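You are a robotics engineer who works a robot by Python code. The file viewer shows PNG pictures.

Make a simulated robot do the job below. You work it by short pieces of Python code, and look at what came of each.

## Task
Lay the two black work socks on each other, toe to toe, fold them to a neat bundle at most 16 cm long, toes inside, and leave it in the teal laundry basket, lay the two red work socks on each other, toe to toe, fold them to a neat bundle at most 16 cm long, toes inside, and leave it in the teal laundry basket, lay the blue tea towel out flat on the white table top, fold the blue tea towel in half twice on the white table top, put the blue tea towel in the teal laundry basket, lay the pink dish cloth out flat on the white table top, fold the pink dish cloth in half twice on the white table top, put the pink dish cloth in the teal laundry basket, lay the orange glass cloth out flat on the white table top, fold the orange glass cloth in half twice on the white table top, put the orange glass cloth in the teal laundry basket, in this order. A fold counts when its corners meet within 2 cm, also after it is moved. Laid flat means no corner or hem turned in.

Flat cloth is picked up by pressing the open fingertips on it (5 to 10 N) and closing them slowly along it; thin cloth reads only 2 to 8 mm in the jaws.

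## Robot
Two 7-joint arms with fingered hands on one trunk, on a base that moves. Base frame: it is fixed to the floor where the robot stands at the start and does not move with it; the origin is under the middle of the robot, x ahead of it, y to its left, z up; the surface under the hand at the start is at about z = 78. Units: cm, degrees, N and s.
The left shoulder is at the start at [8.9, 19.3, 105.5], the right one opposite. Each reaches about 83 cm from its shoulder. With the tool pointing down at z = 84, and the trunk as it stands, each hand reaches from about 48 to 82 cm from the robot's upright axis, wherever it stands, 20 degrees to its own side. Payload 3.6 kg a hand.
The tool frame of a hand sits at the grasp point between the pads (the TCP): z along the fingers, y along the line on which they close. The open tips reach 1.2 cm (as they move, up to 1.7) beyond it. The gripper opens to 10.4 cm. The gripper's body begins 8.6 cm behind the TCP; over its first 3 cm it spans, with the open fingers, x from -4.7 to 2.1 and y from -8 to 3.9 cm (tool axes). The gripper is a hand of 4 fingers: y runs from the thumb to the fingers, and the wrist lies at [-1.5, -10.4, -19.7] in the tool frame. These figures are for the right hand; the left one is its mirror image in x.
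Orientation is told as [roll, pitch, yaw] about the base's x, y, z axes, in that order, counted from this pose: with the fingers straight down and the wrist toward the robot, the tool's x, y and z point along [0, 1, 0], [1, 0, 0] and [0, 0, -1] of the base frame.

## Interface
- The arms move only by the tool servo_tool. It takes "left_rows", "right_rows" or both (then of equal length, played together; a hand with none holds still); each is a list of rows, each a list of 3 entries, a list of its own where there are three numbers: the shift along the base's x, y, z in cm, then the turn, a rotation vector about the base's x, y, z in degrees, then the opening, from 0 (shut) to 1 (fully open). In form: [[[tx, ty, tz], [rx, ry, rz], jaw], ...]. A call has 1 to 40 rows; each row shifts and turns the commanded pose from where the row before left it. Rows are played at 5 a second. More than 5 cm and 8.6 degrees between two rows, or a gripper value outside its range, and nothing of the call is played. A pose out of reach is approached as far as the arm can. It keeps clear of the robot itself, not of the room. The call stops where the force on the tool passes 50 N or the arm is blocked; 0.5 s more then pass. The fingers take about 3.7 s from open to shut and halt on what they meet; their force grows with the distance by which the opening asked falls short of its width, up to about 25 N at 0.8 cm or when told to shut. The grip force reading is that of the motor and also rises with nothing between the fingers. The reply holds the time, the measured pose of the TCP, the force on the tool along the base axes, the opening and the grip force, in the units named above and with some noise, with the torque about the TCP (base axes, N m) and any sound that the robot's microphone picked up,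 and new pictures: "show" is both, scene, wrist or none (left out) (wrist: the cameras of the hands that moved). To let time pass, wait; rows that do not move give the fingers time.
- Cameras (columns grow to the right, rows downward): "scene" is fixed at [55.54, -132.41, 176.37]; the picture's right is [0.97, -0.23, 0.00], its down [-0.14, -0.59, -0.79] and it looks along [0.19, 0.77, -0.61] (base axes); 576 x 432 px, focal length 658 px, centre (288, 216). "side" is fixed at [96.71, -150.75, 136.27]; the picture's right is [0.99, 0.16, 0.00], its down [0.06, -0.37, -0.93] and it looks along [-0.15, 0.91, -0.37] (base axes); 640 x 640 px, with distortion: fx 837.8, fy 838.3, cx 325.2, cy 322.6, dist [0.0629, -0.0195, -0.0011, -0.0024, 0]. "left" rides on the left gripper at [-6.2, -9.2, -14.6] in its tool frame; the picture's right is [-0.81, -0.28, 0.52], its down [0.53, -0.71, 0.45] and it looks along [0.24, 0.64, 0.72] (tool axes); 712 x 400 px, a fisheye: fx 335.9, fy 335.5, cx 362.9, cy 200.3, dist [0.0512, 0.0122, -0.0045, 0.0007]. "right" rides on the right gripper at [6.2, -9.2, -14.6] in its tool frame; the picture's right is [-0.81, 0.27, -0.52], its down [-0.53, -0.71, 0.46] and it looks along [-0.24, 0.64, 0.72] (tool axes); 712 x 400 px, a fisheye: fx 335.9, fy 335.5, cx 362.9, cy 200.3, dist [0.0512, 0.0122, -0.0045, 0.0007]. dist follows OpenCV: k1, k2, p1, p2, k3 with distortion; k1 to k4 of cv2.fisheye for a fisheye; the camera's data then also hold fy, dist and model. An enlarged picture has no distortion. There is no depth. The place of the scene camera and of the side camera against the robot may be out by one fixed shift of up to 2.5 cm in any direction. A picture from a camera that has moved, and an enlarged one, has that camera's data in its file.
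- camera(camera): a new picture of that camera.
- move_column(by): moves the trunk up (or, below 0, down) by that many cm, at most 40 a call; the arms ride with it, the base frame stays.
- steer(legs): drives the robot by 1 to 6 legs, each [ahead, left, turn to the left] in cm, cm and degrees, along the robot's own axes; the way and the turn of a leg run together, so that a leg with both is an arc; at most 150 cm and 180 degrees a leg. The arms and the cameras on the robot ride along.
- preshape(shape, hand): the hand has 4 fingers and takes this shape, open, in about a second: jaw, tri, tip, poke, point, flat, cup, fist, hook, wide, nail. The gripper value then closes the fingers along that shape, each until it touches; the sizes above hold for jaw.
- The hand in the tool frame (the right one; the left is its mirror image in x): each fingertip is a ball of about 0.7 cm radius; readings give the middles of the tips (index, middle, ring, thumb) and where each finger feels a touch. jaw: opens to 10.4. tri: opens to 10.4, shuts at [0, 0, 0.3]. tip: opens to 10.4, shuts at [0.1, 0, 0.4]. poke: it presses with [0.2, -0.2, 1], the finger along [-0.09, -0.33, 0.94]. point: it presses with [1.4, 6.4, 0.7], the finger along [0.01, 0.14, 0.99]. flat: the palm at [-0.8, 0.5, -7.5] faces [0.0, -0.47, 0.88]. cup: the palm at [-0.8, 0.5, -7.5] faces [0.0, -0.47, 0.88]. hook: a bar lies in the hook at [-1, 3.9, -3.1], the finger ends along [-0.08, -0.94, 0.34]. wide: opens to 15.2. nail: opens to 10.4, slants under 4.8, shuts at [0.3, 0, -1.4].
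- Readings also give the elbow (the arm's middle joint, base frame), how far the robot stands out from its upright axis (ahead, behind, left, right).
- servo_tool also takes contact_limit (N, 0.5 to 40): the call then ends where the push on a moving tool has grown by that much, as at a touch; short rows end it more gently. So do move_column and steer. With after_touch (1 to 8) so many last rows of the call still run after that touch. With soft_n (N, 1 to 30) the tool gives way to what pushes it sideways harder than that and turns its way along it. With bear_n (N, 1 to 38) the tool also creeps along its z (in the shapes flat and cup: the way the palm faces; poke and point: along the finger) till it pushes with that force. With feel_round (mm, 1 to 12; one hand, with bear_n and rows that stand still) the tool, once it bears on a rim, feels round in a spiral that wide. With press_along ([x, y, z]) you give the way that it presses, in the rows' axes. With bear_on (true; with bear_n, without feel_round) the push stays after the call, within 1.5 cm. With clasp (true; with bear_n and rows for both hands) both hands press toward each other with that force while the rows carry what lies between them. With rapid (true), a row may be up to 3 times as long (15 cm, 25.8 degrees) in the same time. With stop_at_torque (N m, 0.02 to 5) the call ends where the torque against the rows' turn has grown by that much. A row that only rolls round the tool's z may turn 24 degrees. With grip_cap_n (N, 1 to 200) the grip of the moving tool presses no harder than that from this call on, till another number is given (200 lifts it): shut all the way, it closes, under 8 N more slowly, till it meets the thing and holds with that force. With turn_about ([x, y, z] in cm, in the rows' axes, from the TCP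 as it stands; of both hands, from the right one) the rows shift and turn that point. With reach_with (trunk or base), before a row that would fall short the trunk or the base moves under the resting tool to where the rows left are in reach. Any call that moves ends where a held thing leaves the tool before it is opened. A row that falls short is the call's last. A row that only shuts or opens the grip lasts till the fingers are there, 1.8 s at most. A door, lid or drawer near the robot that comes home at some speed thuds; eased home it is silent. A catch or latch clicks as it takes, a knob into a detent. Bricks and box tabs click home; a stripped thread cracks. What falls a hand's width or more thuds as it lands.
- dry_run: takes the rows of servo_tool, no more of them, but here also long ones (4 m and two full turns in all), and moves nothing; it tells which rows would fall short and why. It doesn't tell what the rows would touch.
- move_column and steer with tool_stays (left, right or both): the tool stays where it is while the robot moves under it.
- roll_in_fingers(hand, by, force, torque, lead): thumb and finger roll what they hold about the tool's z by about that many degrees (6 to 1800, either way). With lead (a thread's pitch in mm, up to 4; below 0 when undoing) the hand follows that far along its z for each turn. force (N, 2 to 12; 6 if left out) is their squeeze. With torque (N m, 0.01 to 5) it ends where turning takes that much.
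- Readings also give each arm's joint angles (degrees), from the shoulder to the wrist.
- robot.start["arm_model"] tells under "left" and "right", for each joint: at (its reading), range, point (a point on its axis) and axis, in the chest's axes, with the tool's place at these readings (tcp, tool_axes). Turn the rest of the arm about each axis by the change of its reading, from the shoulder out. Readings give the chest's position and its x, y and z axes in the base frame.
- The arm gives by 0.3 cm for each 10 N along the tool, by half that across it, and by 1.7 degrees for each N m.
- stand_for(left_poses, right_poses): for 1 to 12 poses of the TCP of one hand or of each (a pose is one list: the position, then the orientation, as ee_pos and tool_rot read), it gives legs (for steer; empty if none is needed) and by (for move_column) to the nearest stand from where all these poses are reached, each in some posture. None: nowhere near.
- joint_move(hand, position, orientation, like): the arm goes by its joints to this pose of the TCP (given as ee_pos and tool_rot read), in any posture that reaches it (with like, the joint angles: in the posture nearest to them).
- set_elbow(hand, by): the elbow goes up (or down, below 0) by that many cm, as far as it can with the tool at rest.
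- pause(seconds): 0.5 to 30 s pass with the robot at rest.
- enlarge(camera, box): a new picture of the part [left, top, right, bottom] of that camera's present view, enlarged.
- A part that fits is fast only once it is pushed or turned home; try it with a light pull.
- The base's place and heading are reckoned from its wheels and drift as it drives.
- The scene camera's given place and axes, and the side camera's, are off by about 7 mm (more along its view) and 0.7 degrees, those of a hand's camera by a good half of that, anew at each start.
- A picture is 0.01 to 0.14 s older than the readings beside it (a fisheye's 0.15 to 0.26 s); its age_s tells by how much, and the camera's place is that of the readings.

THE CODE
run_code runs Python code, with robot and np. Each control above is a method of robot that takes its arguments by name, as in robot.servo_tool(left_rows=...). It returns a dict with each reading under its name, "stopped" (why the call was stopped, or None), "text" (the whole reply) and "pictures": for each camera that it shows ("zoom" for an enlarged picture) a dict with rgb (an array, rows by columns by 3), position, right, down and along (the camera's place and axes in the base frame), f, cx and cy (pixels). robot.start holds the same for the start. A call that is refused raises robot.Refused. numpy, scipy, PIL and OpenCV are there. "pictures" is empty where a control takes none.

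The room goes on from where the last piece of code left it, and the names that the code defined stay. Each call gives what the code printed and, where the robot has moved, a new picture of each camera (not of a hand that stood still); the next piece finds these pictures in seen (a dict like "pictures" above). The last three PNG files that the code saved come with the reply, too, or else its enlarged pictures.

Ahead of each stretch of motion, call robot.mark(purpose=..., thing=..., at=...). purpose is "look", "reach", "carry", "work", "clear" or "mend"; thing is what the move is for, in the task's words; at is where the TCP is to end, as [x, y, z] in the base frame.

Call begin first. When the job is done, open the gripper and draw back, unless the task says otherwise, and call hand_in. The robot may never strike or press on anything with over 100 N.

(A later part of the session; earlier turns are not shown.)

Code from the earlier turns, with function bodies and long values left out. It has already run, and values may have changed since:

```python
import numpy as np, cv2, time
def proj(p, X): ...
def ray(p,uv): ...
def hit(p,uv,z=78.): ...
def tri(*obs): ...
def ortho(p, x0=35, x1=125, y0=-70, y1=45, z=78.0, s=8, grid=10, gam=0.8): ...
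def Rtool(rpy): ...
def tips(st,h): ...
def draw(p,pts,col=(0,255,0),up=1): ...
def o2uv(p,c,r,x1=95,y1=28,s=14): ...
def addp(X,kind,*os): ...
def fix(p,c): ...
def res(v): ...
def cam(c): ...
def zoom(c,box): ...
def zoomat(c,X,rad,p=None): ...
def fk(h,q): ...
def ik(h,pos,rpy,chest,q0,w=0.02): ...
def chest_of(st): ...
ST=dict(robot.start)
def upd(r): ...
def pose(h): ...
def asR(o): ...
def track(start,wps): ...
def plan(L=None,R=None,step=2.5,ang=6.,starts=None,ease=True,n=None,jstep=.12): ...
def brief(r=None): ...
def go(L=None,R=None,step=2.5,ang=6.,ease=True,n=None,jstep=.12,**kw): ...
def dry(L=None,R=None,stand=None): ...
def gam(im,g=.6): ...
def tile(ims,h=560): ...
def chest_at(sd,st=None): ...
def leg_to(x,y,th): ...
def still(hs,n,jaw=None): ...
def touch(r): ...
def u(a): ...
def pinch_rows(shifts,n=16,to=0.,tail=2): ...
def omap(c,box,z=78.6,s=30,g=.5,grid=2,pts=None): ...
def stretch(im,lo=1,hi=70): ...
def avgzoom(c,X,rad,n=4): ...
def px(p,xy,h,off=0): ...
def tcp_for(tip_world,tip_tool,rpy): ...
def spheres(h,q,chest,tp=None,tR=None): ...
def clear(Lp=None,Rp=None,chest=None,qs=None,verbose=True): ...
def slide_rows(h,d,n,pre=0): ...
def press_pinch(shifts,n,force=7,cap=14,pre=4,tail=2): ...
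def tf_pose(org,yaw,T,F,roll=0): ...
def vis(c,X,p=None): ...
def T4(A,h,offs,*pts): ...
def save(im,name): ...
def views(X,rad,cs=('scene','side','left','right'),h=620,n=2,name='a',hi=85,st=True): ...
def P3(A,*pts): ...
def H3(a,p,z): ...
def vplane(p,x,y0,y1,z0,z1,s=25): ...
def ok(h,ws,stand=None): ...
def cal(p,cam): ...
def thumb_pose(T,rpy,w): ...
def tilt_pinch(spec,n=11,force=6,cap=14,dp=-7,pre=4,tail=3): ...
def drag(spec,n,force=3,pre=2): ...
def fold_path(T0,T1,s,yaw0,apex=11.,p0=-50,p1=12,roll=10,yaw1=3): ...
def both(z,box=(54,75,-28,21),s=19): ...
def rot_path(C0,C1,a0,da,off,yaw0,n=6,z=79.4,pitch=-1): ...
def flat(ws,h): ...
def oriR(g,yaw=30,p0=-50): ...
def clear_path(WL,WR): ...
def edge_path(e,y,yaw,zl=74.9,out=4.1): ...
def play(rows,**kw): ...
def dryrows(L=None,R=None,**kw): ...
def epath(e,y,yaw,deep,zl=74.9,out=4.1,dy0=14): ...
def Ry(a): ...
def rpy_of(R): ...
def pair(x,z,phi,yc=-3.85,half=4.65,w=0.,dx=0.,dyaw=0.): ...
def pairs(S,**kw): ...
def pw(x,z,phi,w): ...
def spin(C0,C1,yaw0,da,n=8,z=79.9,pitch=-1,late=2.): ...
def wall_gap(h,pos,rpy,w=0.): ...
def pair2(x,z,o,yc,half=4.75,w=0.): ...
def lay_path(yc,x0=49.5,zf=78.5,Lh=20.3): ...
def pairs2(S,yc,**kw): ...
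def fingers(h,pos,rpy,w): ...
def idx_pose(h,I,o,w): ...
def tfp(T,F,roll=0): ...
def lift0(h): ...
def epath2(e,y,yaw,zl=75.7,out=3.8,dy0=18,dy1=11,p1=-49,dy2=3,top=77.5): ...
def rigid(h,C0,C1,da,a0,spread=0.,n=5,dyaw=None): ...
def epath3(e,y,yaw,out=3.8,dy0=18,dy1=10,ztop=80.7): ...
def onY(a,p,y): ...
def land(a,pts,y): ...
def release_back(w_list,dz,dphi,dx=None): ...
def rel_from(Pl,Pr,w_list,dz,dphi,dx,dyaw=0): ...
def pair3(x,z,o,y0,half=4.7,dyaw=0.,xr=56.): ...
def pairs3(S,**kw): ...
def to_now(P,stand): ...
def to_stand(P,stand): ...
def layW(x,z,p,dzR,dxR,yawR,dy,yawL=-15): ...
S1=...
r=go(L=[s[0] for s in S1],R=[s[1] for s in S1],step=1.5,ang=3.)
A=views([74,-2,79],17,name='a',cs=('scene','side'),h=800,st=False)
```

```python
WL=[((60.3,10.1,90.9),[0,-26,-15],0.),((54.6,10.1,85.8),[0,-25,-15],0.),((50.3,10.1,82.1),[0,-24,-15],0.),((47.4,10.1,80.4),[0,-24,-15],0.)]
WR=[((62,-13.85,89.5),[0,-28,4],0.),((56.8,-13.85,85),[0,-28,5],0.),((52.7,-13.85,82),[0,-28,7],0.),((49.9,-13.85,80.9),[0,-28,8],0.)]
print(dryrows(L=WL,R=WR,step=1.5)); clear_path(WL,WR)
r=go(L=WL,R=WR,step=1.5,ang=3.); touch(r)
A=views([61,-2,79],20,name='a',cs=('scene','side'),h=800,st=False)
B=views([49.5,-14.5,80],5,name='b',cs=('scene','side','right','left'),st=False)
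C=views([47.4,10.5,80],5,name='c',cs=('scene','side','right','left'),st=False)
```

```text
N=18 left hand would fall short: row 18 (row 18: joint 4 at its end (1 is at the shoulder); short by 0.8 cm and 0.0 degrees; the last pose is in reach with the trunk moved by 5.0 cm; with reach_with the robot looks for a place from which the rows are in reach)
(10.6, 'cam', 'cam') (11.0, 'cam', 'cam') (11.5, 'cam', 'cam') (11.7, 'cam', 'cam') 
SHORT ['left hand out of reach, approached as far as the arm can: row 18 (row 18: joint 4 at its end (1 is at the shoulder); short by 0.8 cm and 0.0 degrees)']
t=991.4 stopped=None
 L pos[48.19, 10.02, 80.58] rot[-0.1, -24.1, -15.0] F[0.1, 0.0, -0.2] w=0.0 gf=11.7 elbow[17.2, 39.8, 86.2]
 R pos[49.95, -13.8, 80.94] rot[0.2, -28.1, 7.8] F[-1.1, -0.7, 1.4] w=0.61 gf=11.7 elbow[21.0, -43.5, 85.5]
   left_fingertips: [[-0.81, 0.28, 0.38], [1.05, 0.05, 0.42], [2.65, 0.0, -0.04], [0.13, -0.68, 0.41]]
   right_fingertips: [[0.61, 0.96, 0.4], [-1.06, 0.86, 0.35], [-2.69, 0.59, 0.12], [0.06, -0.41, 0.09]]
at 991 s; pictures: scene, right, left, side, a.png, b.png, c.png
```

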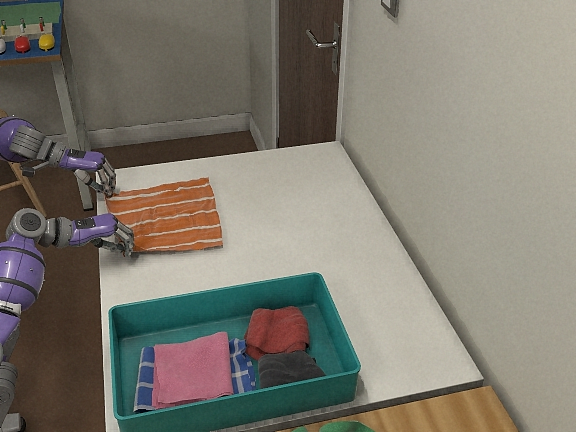

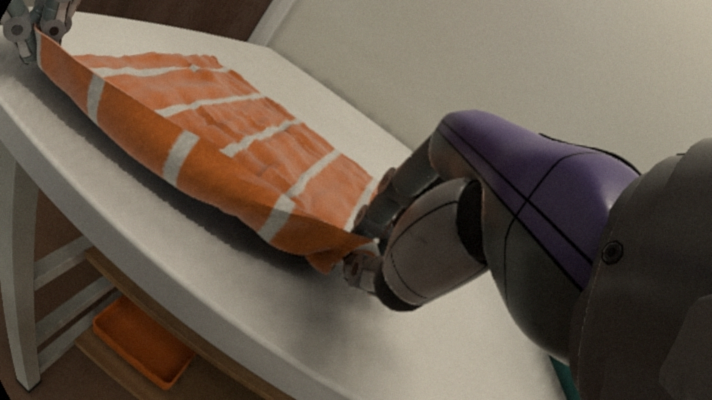

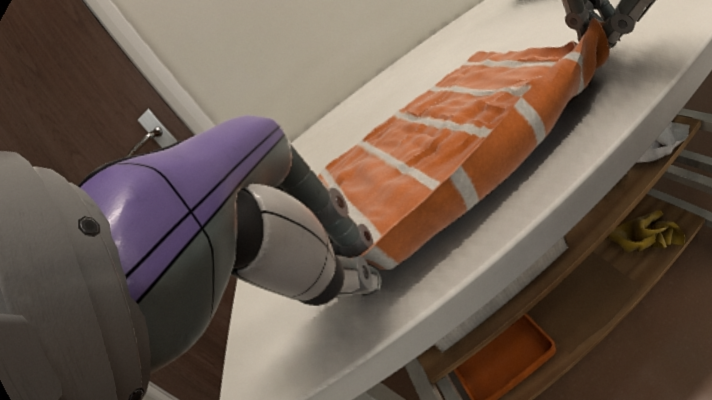

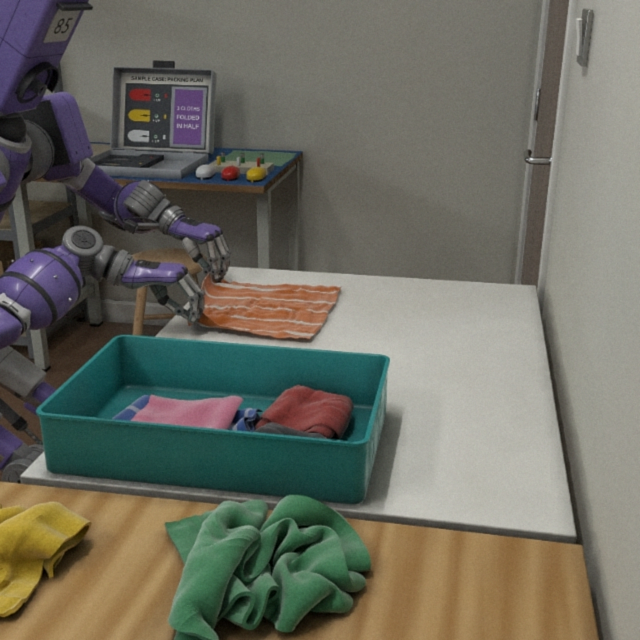

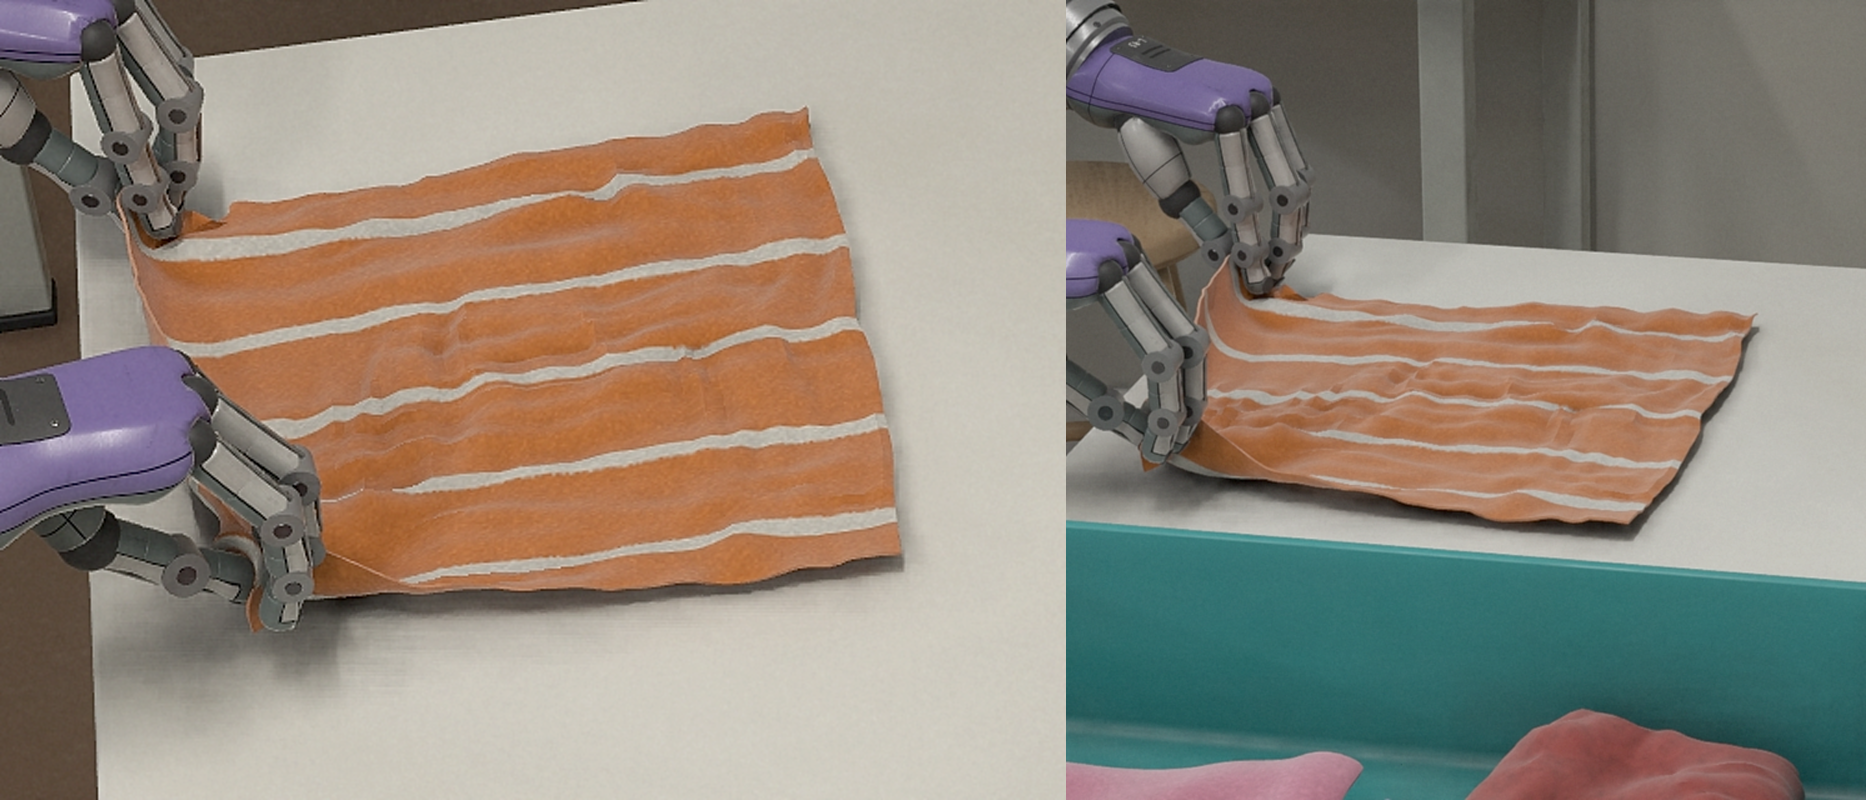

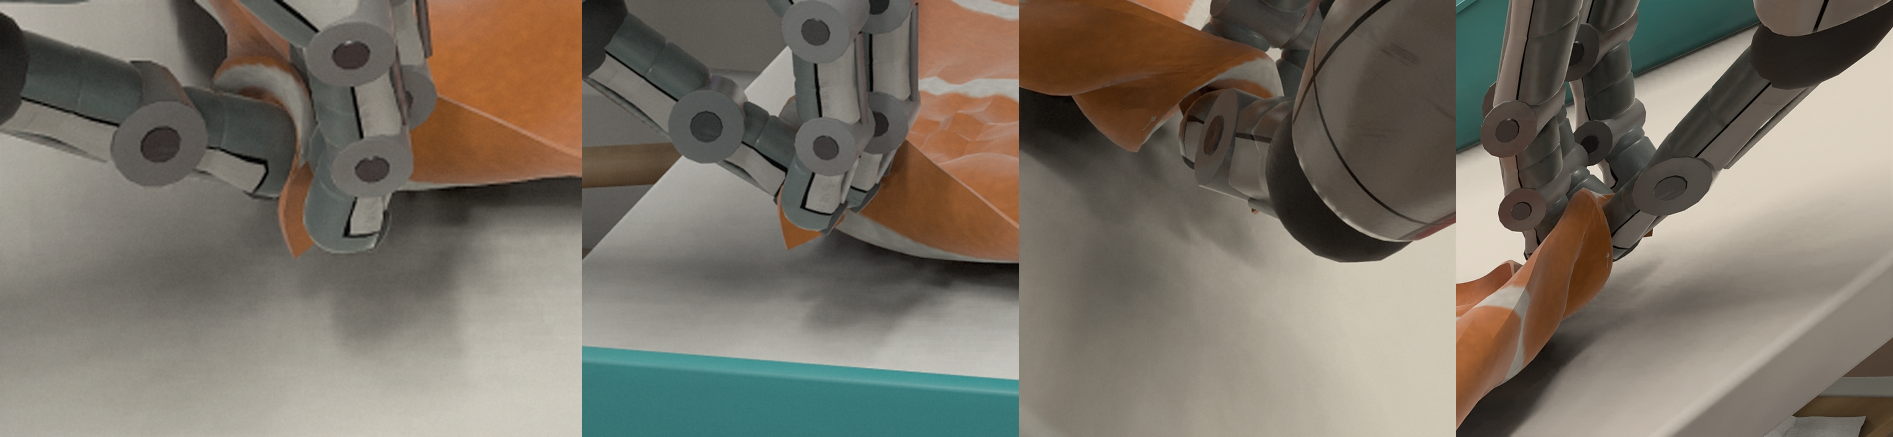

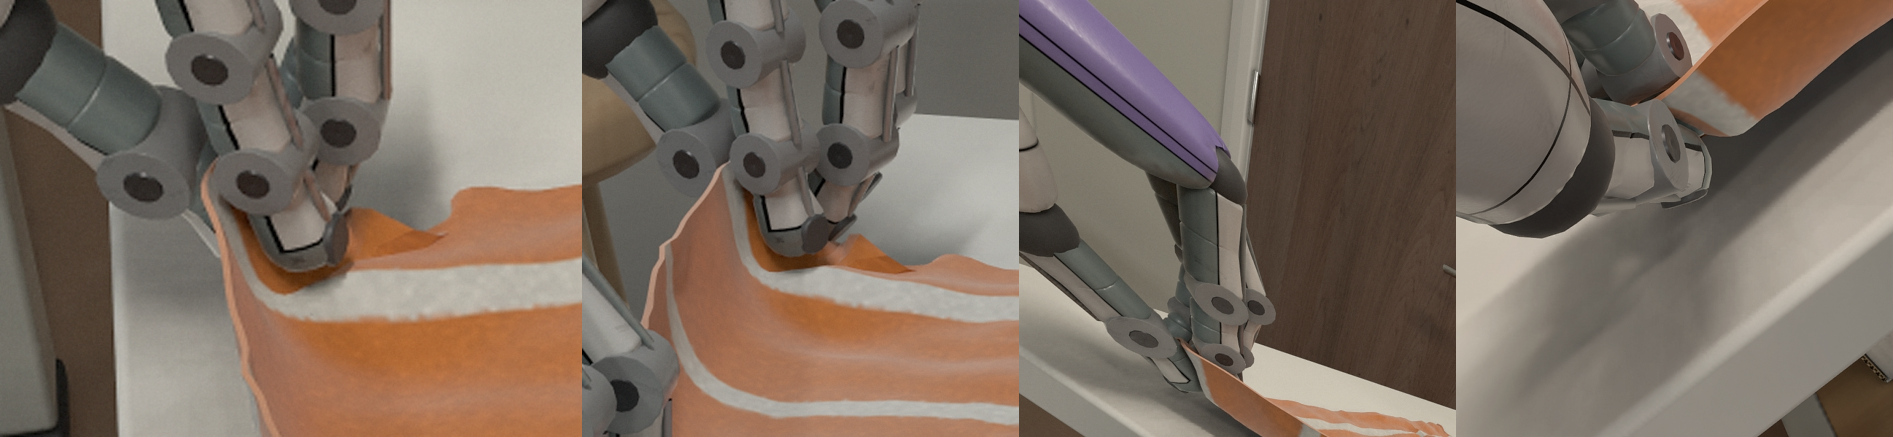

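```python
pl=np.array(ST['left_ee_pos']); I=pl+asR(ST['left_tool_rot'])@np.array([-.6,.45,.4])
pr=np.array(ST['right_ee_pos']); T=pr+asR(ST['right_tool_rot'])@np.array([0,-.45,.15])
print(I.round(2),T.round(2))
WL=[idx_pose('left',I+[0,0,.0],[0,-21,-18],1.5),idx_pose('left',I+[-.3,.1,.3],[0,-15,-22],3.0),idx_pose('left',I+[-.6,.3,1.2],[0,-9,-25],3.8),idx_pose('left',I+[-.3,.4,4.2],[0,-4,-25],3.8)]
WR=[thumb_pose(T+[-.2,-.1,-.4],[0,-30,8],1.8),thumb_pose(T+[-1.4,-.8,-.8],[0,-31,11],3.2),thumb_pose(T+[-3.6,-1.8,-.5],[0,-26,16],3.8),thumb_pose(T+[-4.6,-2.0,3.6],[0,-14,20],3.8)]
for a,b in zip(WL,WR): print(np.round(a[0],1),np.round(b[0],1),fingers('left',a[0],a[1],a[2]*10.45)[[0,3]].tolist(),fingers('right',b[0],b[1],b[2]*10.45)[[0,3]].tolist())
print(dryrows(L=WL,R=WR,step=1.2,jstep=.06))
```

```text
[48.59  9.29 80.4 ] [ 49.63 -13.84  80.6 ]
[47.4 10.3 80.3] [ 50.7 -13.8  81.3] [[48.6, 9.3, 80.4], [46.1, 10.7, 79.4]] [[52.2, -12.9, 81.7], [49.4, -13.9, 80.2]]
[46.4 10.8 80.5] [ 50.1 -14.3  81.2] [[48.3, 9.4, 80.7], [44.5, 11.6, 79.6]] [[52.1, -13.3, 82.1], [48.2, -14.6, 79.8]]
[45.9 11.2 81.6] [ 48.2 -15.   81.5] [[48.0, 9.6, 81.6], [43.5, 12.4, 80.9]] [[50.4, -13.8, 82.3], [46.0, -15.7, 80.1]]
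[46.2 11.3 84.8] [ 47.4 -15.   85.1] [[48.3, 9.7, 84.6], [43.7, 12.5, 84.3]] [[49.6, -13.5, 85.3], [45.0, -15.9, 84.2]]
N=12 right hand would fall short: row 9, 10 (row 9: joint 4 at its end (1 is at the shoulder); short by 0.9 cm and 4.0 degrees; another posture of the arm reaches the last pose; with reach_with the robot looks for a place from which the rows are in reach)
at 991 s; pictures: scene, side
```

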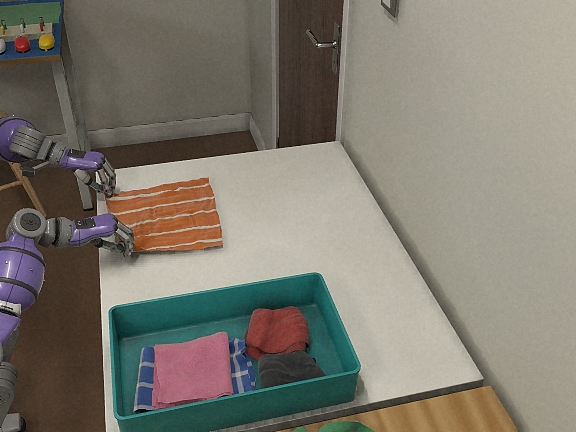

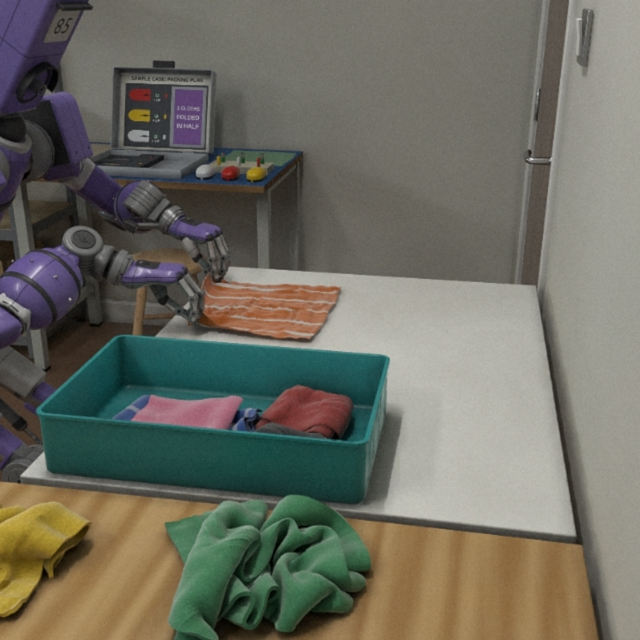

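```python
WR=[thumb_pose(T+[-.2,-.1,-.4],[0,-29,10],1.8),thumb_pose(T+[-1.4,-.8,-.8],[0,-27,16],3.2),thumb_pose(T+[-3.6,-1.8,-.6],[0,-20,23],3.8),thumb_pose(T+[-4.6,-2.0,3.6],[0,-9,25],3.8)]
d=dryrows(L=WL[:3],R=WR[:3],step=1.2,jstep=.06); print(d, dryrows(L=WL,R=WR,step=1.2,jstep=.06))
if 'every row' in d:
    robot.mark(purpose='clear',thing='orange glass cloth',at=[47,-15,82])
    r=go(L=WL[:3],R=WR[:3],step=1.2,jstep=.06); touch(r)
    B=views([49.5,-14.5,80],6,name='b',cs=('scene','side','right','left'),st=False)
    C=views([47.4,10.5,80],6,name='c',cs=('scene','side','right','left'),st=False)
```

```text
N=9 every row is in reach N=12 every row is in reach
t=993.5 stopped=None
 L pos[45.79, 11.23, 81.61] rot[0.1, -8.9, -25.0] F[0.0, 0.0, -0.2] w=3.83 gf=0.2 elbow[20.2, 42.0, 90.9]
 R pos[48.23, -14.75, 81.22] rot[-0.1, -20.1, 23.2] F[-0.5, -0.5, 0.8] w=3.71 gf=0.0 elbow[20.5, -48.0, 91.2]
   left_fingertips: [[-0.6, 2.45, 0.41], [1.11, 2.6, 0.4], [2.76, 2.59, 0.01], [-0.01, -2.66, 0.28]]
   right_fingertips: [[0.57, 2.57, 0.39], [-1.15, 2.58, 0.44], [-2.8, 2.53, 0.1], [-0.05, -2.69, 0.26]]
at 994 s; pictures: scene, right, left, side, b.png, c.png
```

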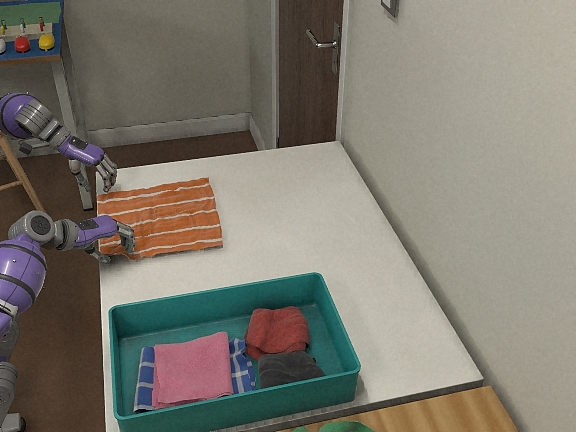

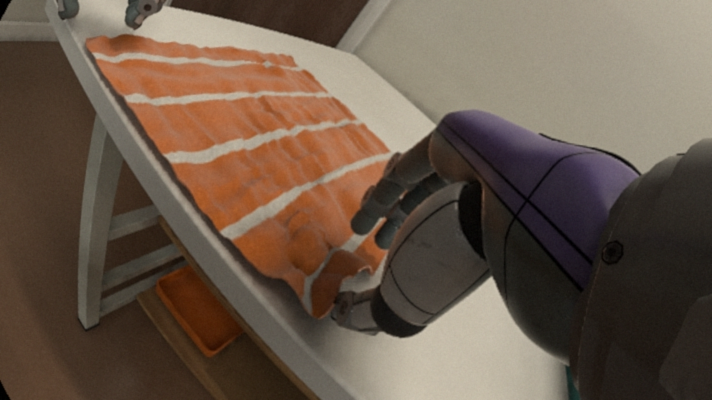

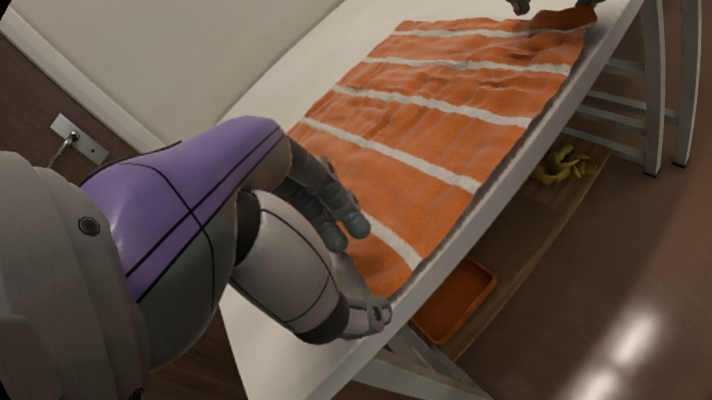

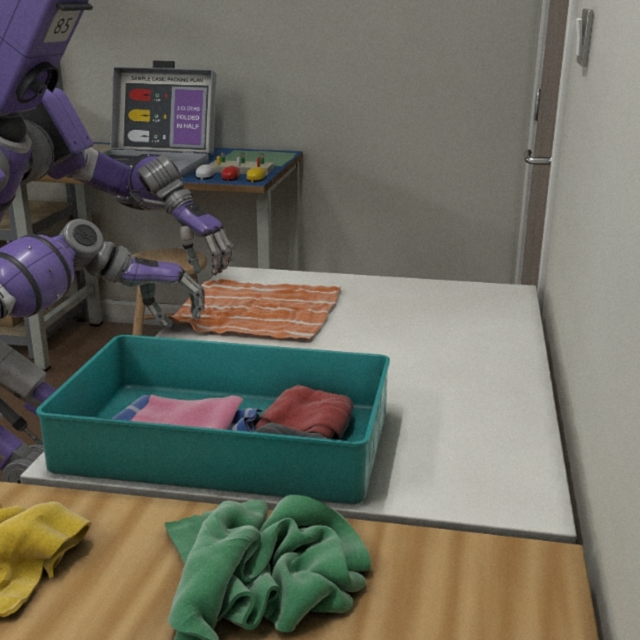

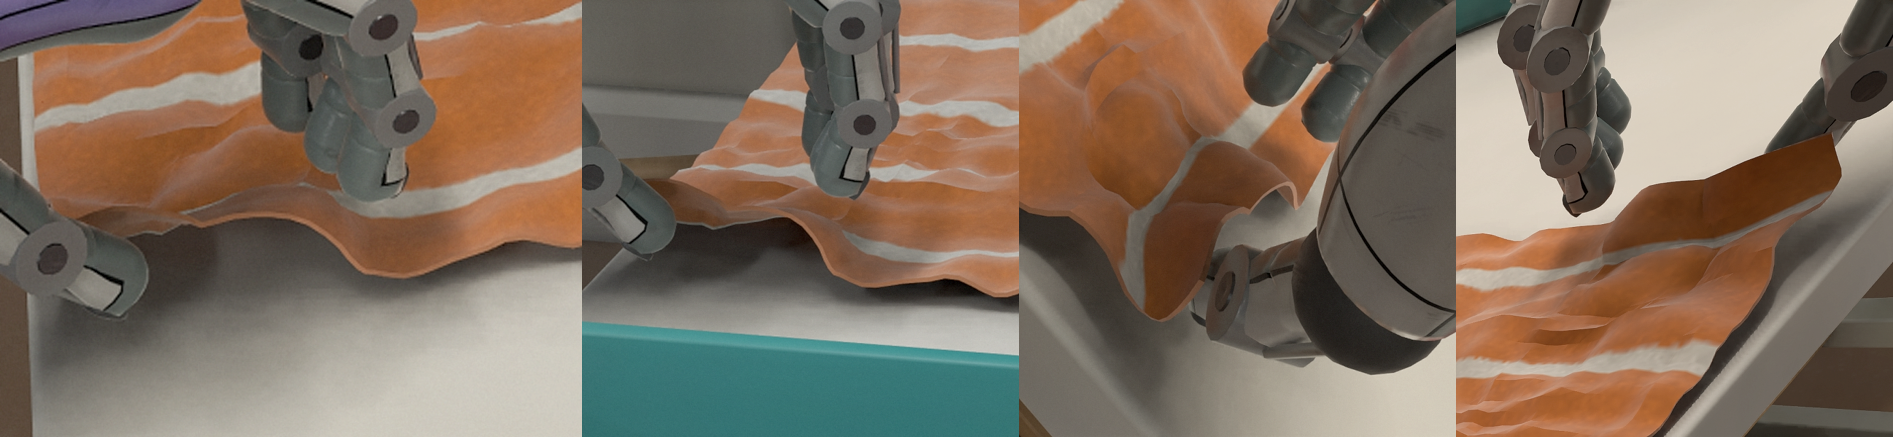

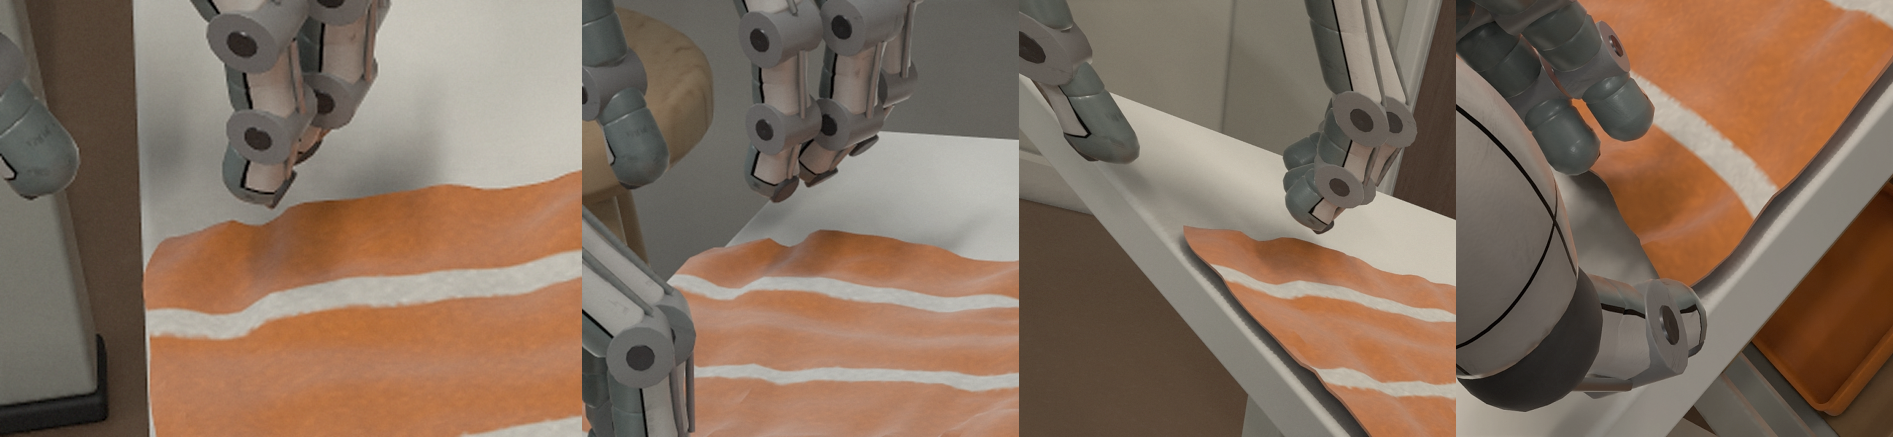

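```python
WL2=[((45.9,11.4,83),[0,-6,-25],.36),((46.5,11.5,86),[0,-3,-24],.3)]
WR2=[((47.9,-17.3,81.6),[0,-16,24],.36),((47.6,-18.3,86),[0,-5,24],.3)]
d=dryrows(L=WL2,R=WR2,step=1.3); print(d)
if 'every row' in d:
    r=go(L=WL2,R=WR2,step=1.3); upd(robot.pause(seconds=1.2))
    A=views([60,-2,79],20,name='a',cs=('scene','side'),h=800,st=False)
    B=views([47,-14.5,79],6,name='b',cs=('scene','side','right','left'),st=False)
    save(both(78.5,box=(40,80,-22,18),s=22),'c')
```

```text
N=7 every row is in reach
t=995.4 stopped=None
 L pos[46.58, 11.53, 85.99] rot[-0.1, -3.2, -23.9] F[-0.3, 0.4, 0.0] w=3.04 gf=0.1 elbow[24.6, 40.5, 92.1]
 R pos[47.54, -18.27, 85.91] rot[0.2, -4.9, 24.0] F[-0.2, -0.5, 0.5] w=3.22 gf=0.0 elbow[23.7, -48.8, 96.2]
at 997 s; pictures: scene, right, left, side, a.png, b.png, c.png
```

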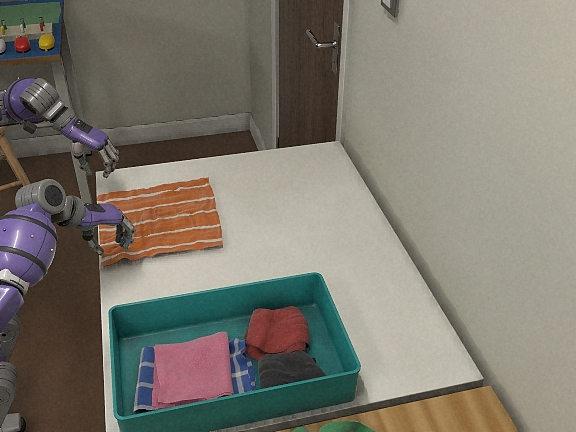

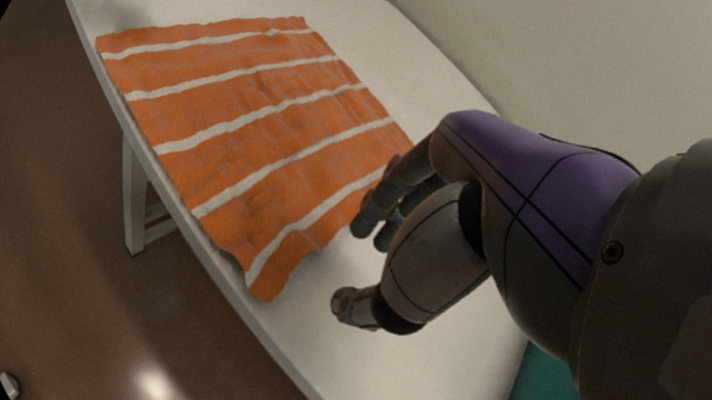

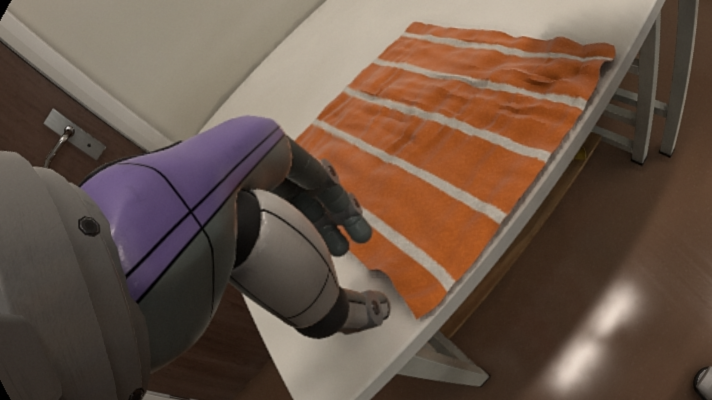

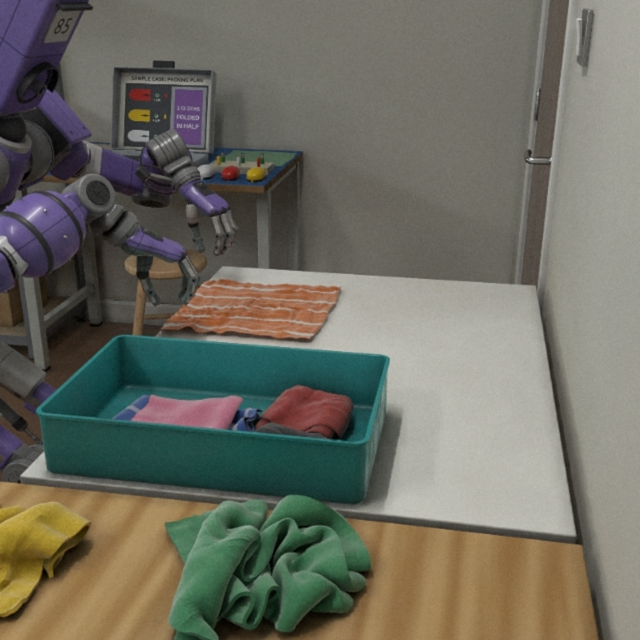

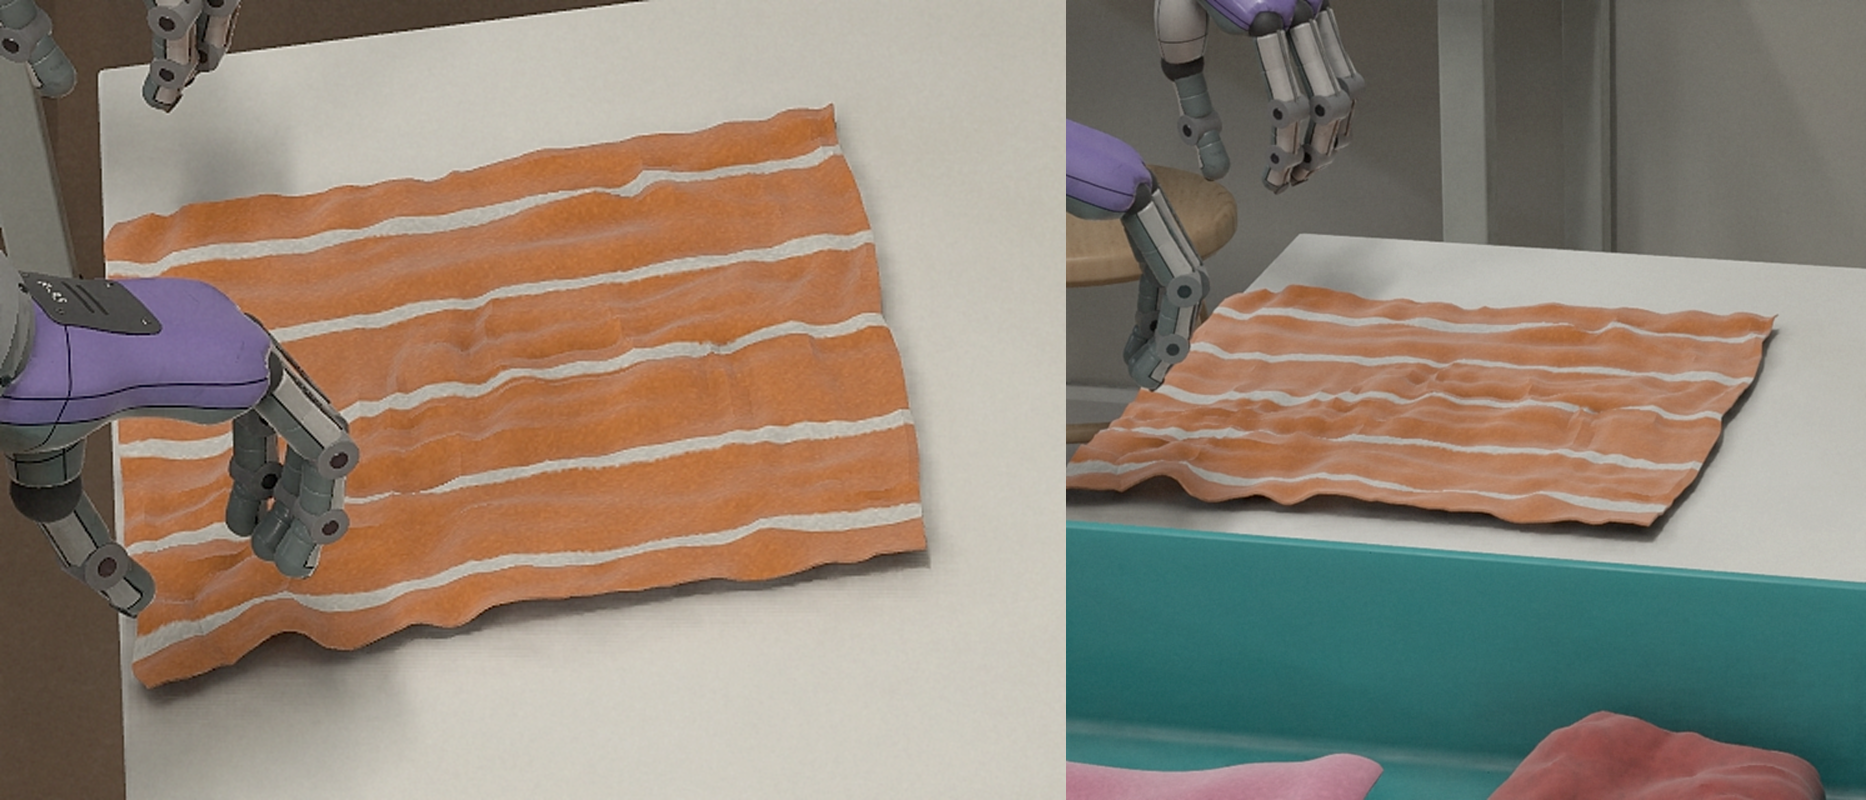

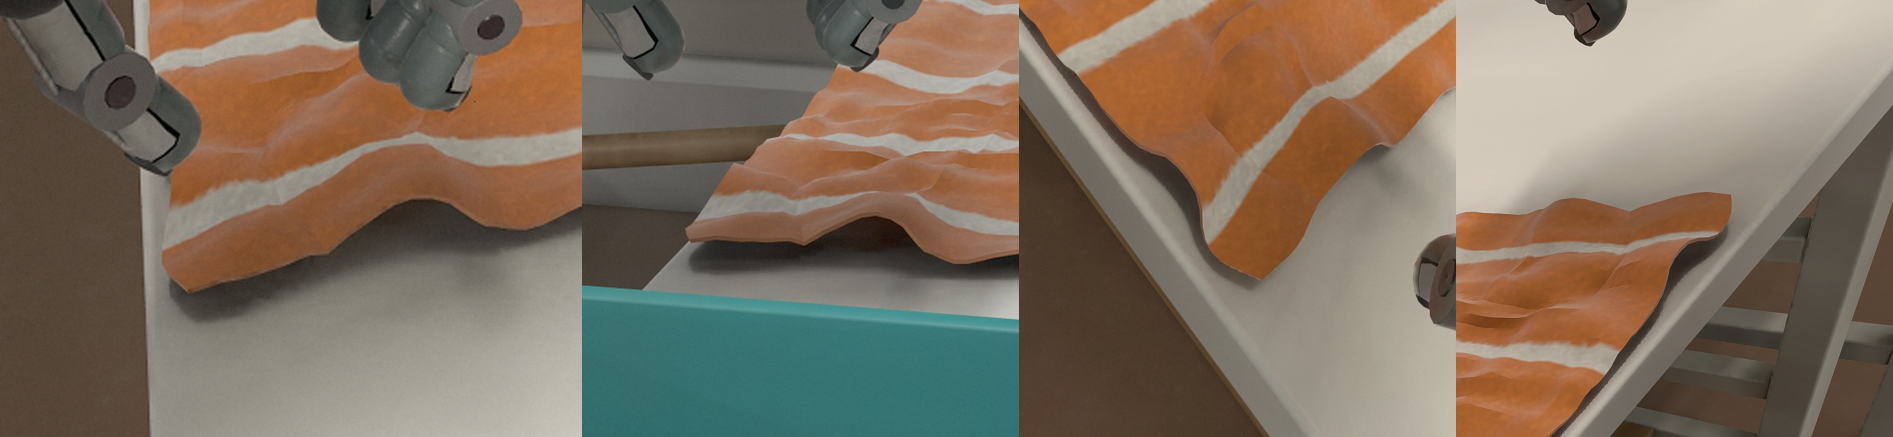

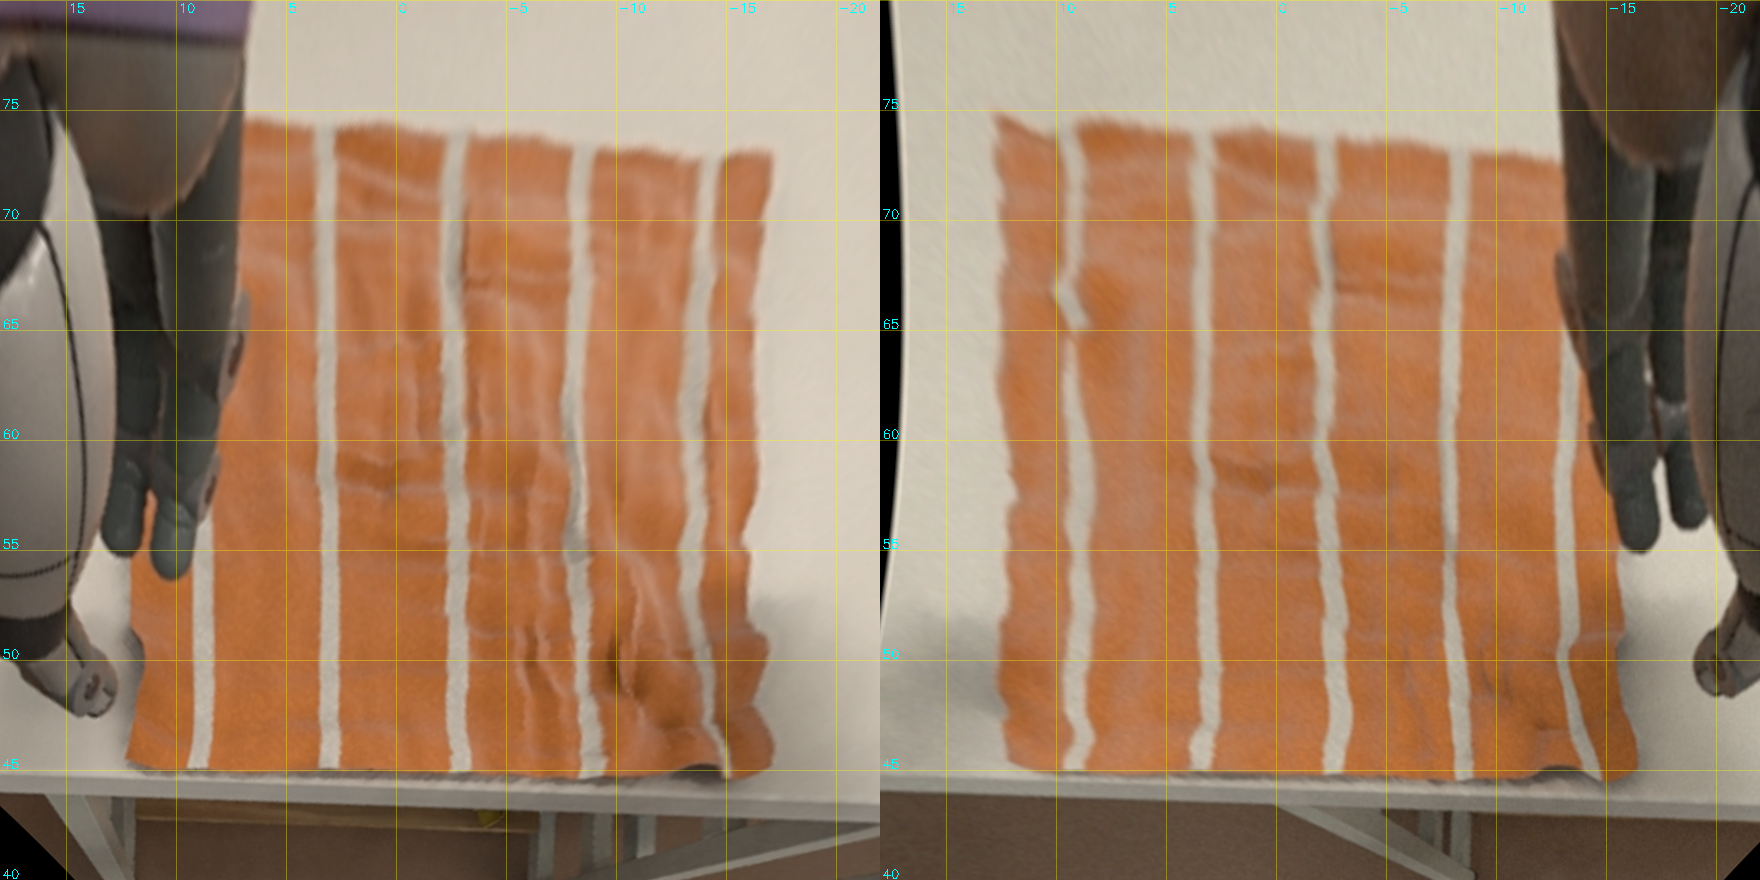

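```python
print('hump',P3(B,(425,198),(878,216),(1352,152),(1570,200)))
print('A',P3(B,(188,293),(688,240),(1262,280),(1731,195)))
print('trough',P3(B,(510,230),(960,263),None,None))
print('D',P3(A,(833,104),(1777,316)),'B',P3(A,(924,548),(1650,527)))
```

```text
hump (array([ 49.54, -15.32,  79.52]), [0.17, 0.07, 0.32, 0.23])
A (array([ 44.78, -16.48,  79.  ]), [0.05, 0.12, 0.04, 0.14])
trough (array([ 51.39, -14.96,  78.1 ]), [0.14, 0.14])
D (array([73.38, 13.47, 78.65]), [0.02, 0.02]) B (array([ 71.97, -15.3 ,  78.56]), [0.0, 0.0])
at 997 s; pictures: none, as the robot has not moved
```

```python
WR=[((58,-16,85.5),[0,-3,18],.12),((68.6,-13.6,83),[0,-2,12],0.),((69.6,-13.4,80.0),[0,-2,12],0.)]
d=dryrows(R=WR); print(d); clear_path([(ST['left_ee_pos'],ST['left_tool_rot'])]*3,WR)
print(fingers('right',[69.6,-13.4,79.3],[0,-2,12],0.))
if 'every row' in d:
    robot.mark(purpose='reach',thing='orange glass cloth',at=[69.6,-13.4,79.3])
    r=go(R=WR,step=2.5)
    B=views([71,-14,79],6,name='b',cs=('scene','side','right','left'),st=False)
```

```text
N=12 every row is in reach
(19.2, 'knuckle', 'cam') (15.8, 'fingers', 'cam') (15.3, 'fingers', 'cam') 
[[ 70.2 -12.7  78.9]
 [ 70.5 -14.3  78.9]
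 [ 71.  -15.9  79.3]
 [ 68.8 -13.6  79. ]
 [ 73.1 -15.8  82.8]]
t=999.4 stopped=None
 L pos[46.58, 11.54, 85.98] rot[-0.2, -3.2, -24.0] F[0.0, 0.2, 0.0] w=3.04 gf=0.0 elbow[24.6, 40.5, 92.1]
 R pos[69.61, -13.43, 80.03] rot[-0.1, -1.6, 12.3] F[0.1, -0.2, 0.1] w=0.0 gf=4.1 elbow[36.3, -34.0, 93.6]
at 999 s; pictures: scene, right, side, b.png
```

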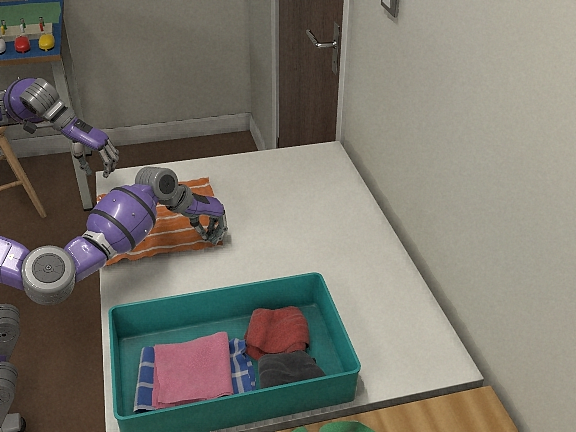

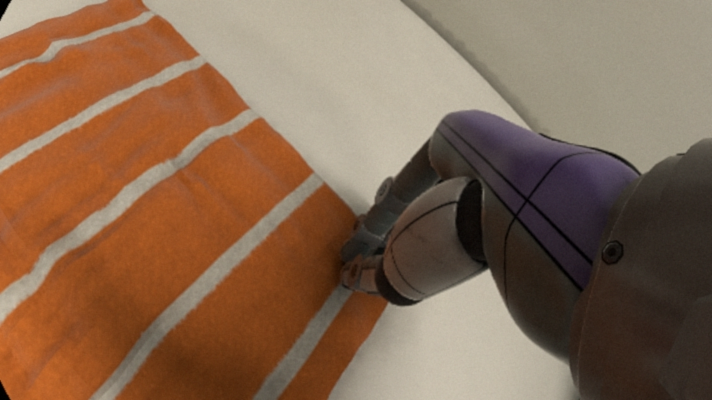

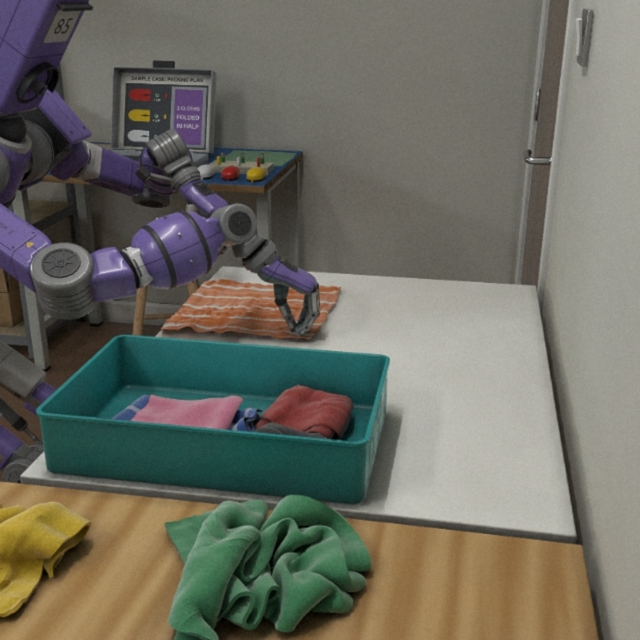

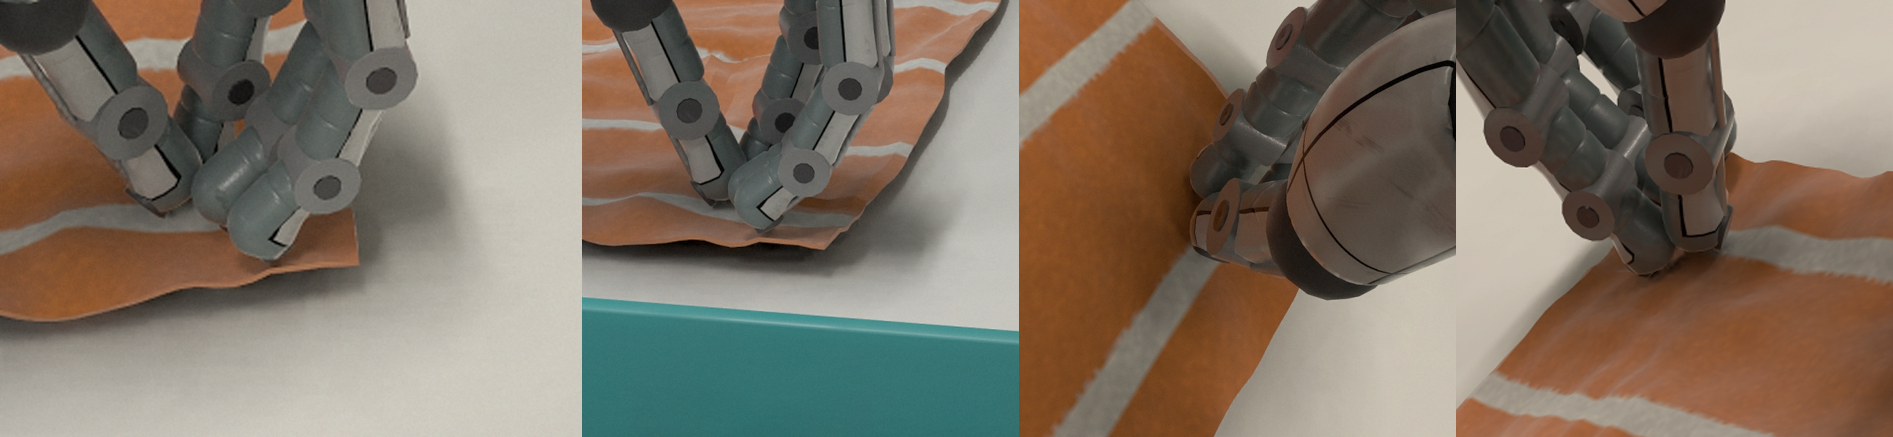

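```python
robot.mark(purpose='work',thing='orange glass cloth',at=[71.6,-13.7,79.2])
r=go(R=[((69.6,-13.4,79.15),None,None)],n=2,contact_limit=2)
r=drag({'right':(2.0,-.3)},4,force=3,pre=3); touch(r)
A=views([60,-2,79],20,name='a',cs=('scene','side'),h=800,st=False)
save(both(78.5,box=(40,80,-22,18),s=22),'c')
```

```text
t=1000.6 stopped=stopped in row 2 (right hand): the force on the tool changed by as much as was asked; the commanded pose now lies on the row's line, as far along as the tool got
 L pos[46.57, 11.53, 85.98] rot[-0.2, -3.2, -24.0] F[-0.1, 0.1, -0.1] w=3.04 gf=0.1 elbow[24.6, 40.5, 92.1]
 R pos[69.61, -13.45, 79.35] rot[-0.1, -1.7, 12.2] F[-0.1, -0.5, 0.8] w=0.0 gf=12.2 elbow[36.2, -34.0, 93.2]
t=1002.4 stopped=None
 L pos[46.56, 11.54, 85.99] rot[-0.2, -3.3, -24.0] F[-0.1, 0.2, -0.2] w=3.04 gf=0.1 elbow[24.6, 40.5, 92.1]
 R pos[71.53, -13.7, 79.33] rot[0.0, -1.7, 12.2] F[-0.9, 0.1, 3.0] w=0.0 gf=11.5 elbow[37.0, -32.69, 93.8]
   left_fingertips: [[-0.63, 2.17, 0.44], [1.04, 2.2, 0.33], [2.82, 2.24, -0.05], [-0.04, -2.29, 0.37]]
   right_fingertips: [[0.69, 0.31, 0.43], [-1.05, 0.07, 0.31], [-2.68, -0.01, 0.12], [-0.02, -0.33, 0.22]]
at 1006 s; pictures: scene, right, side, a.png, c.png
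```

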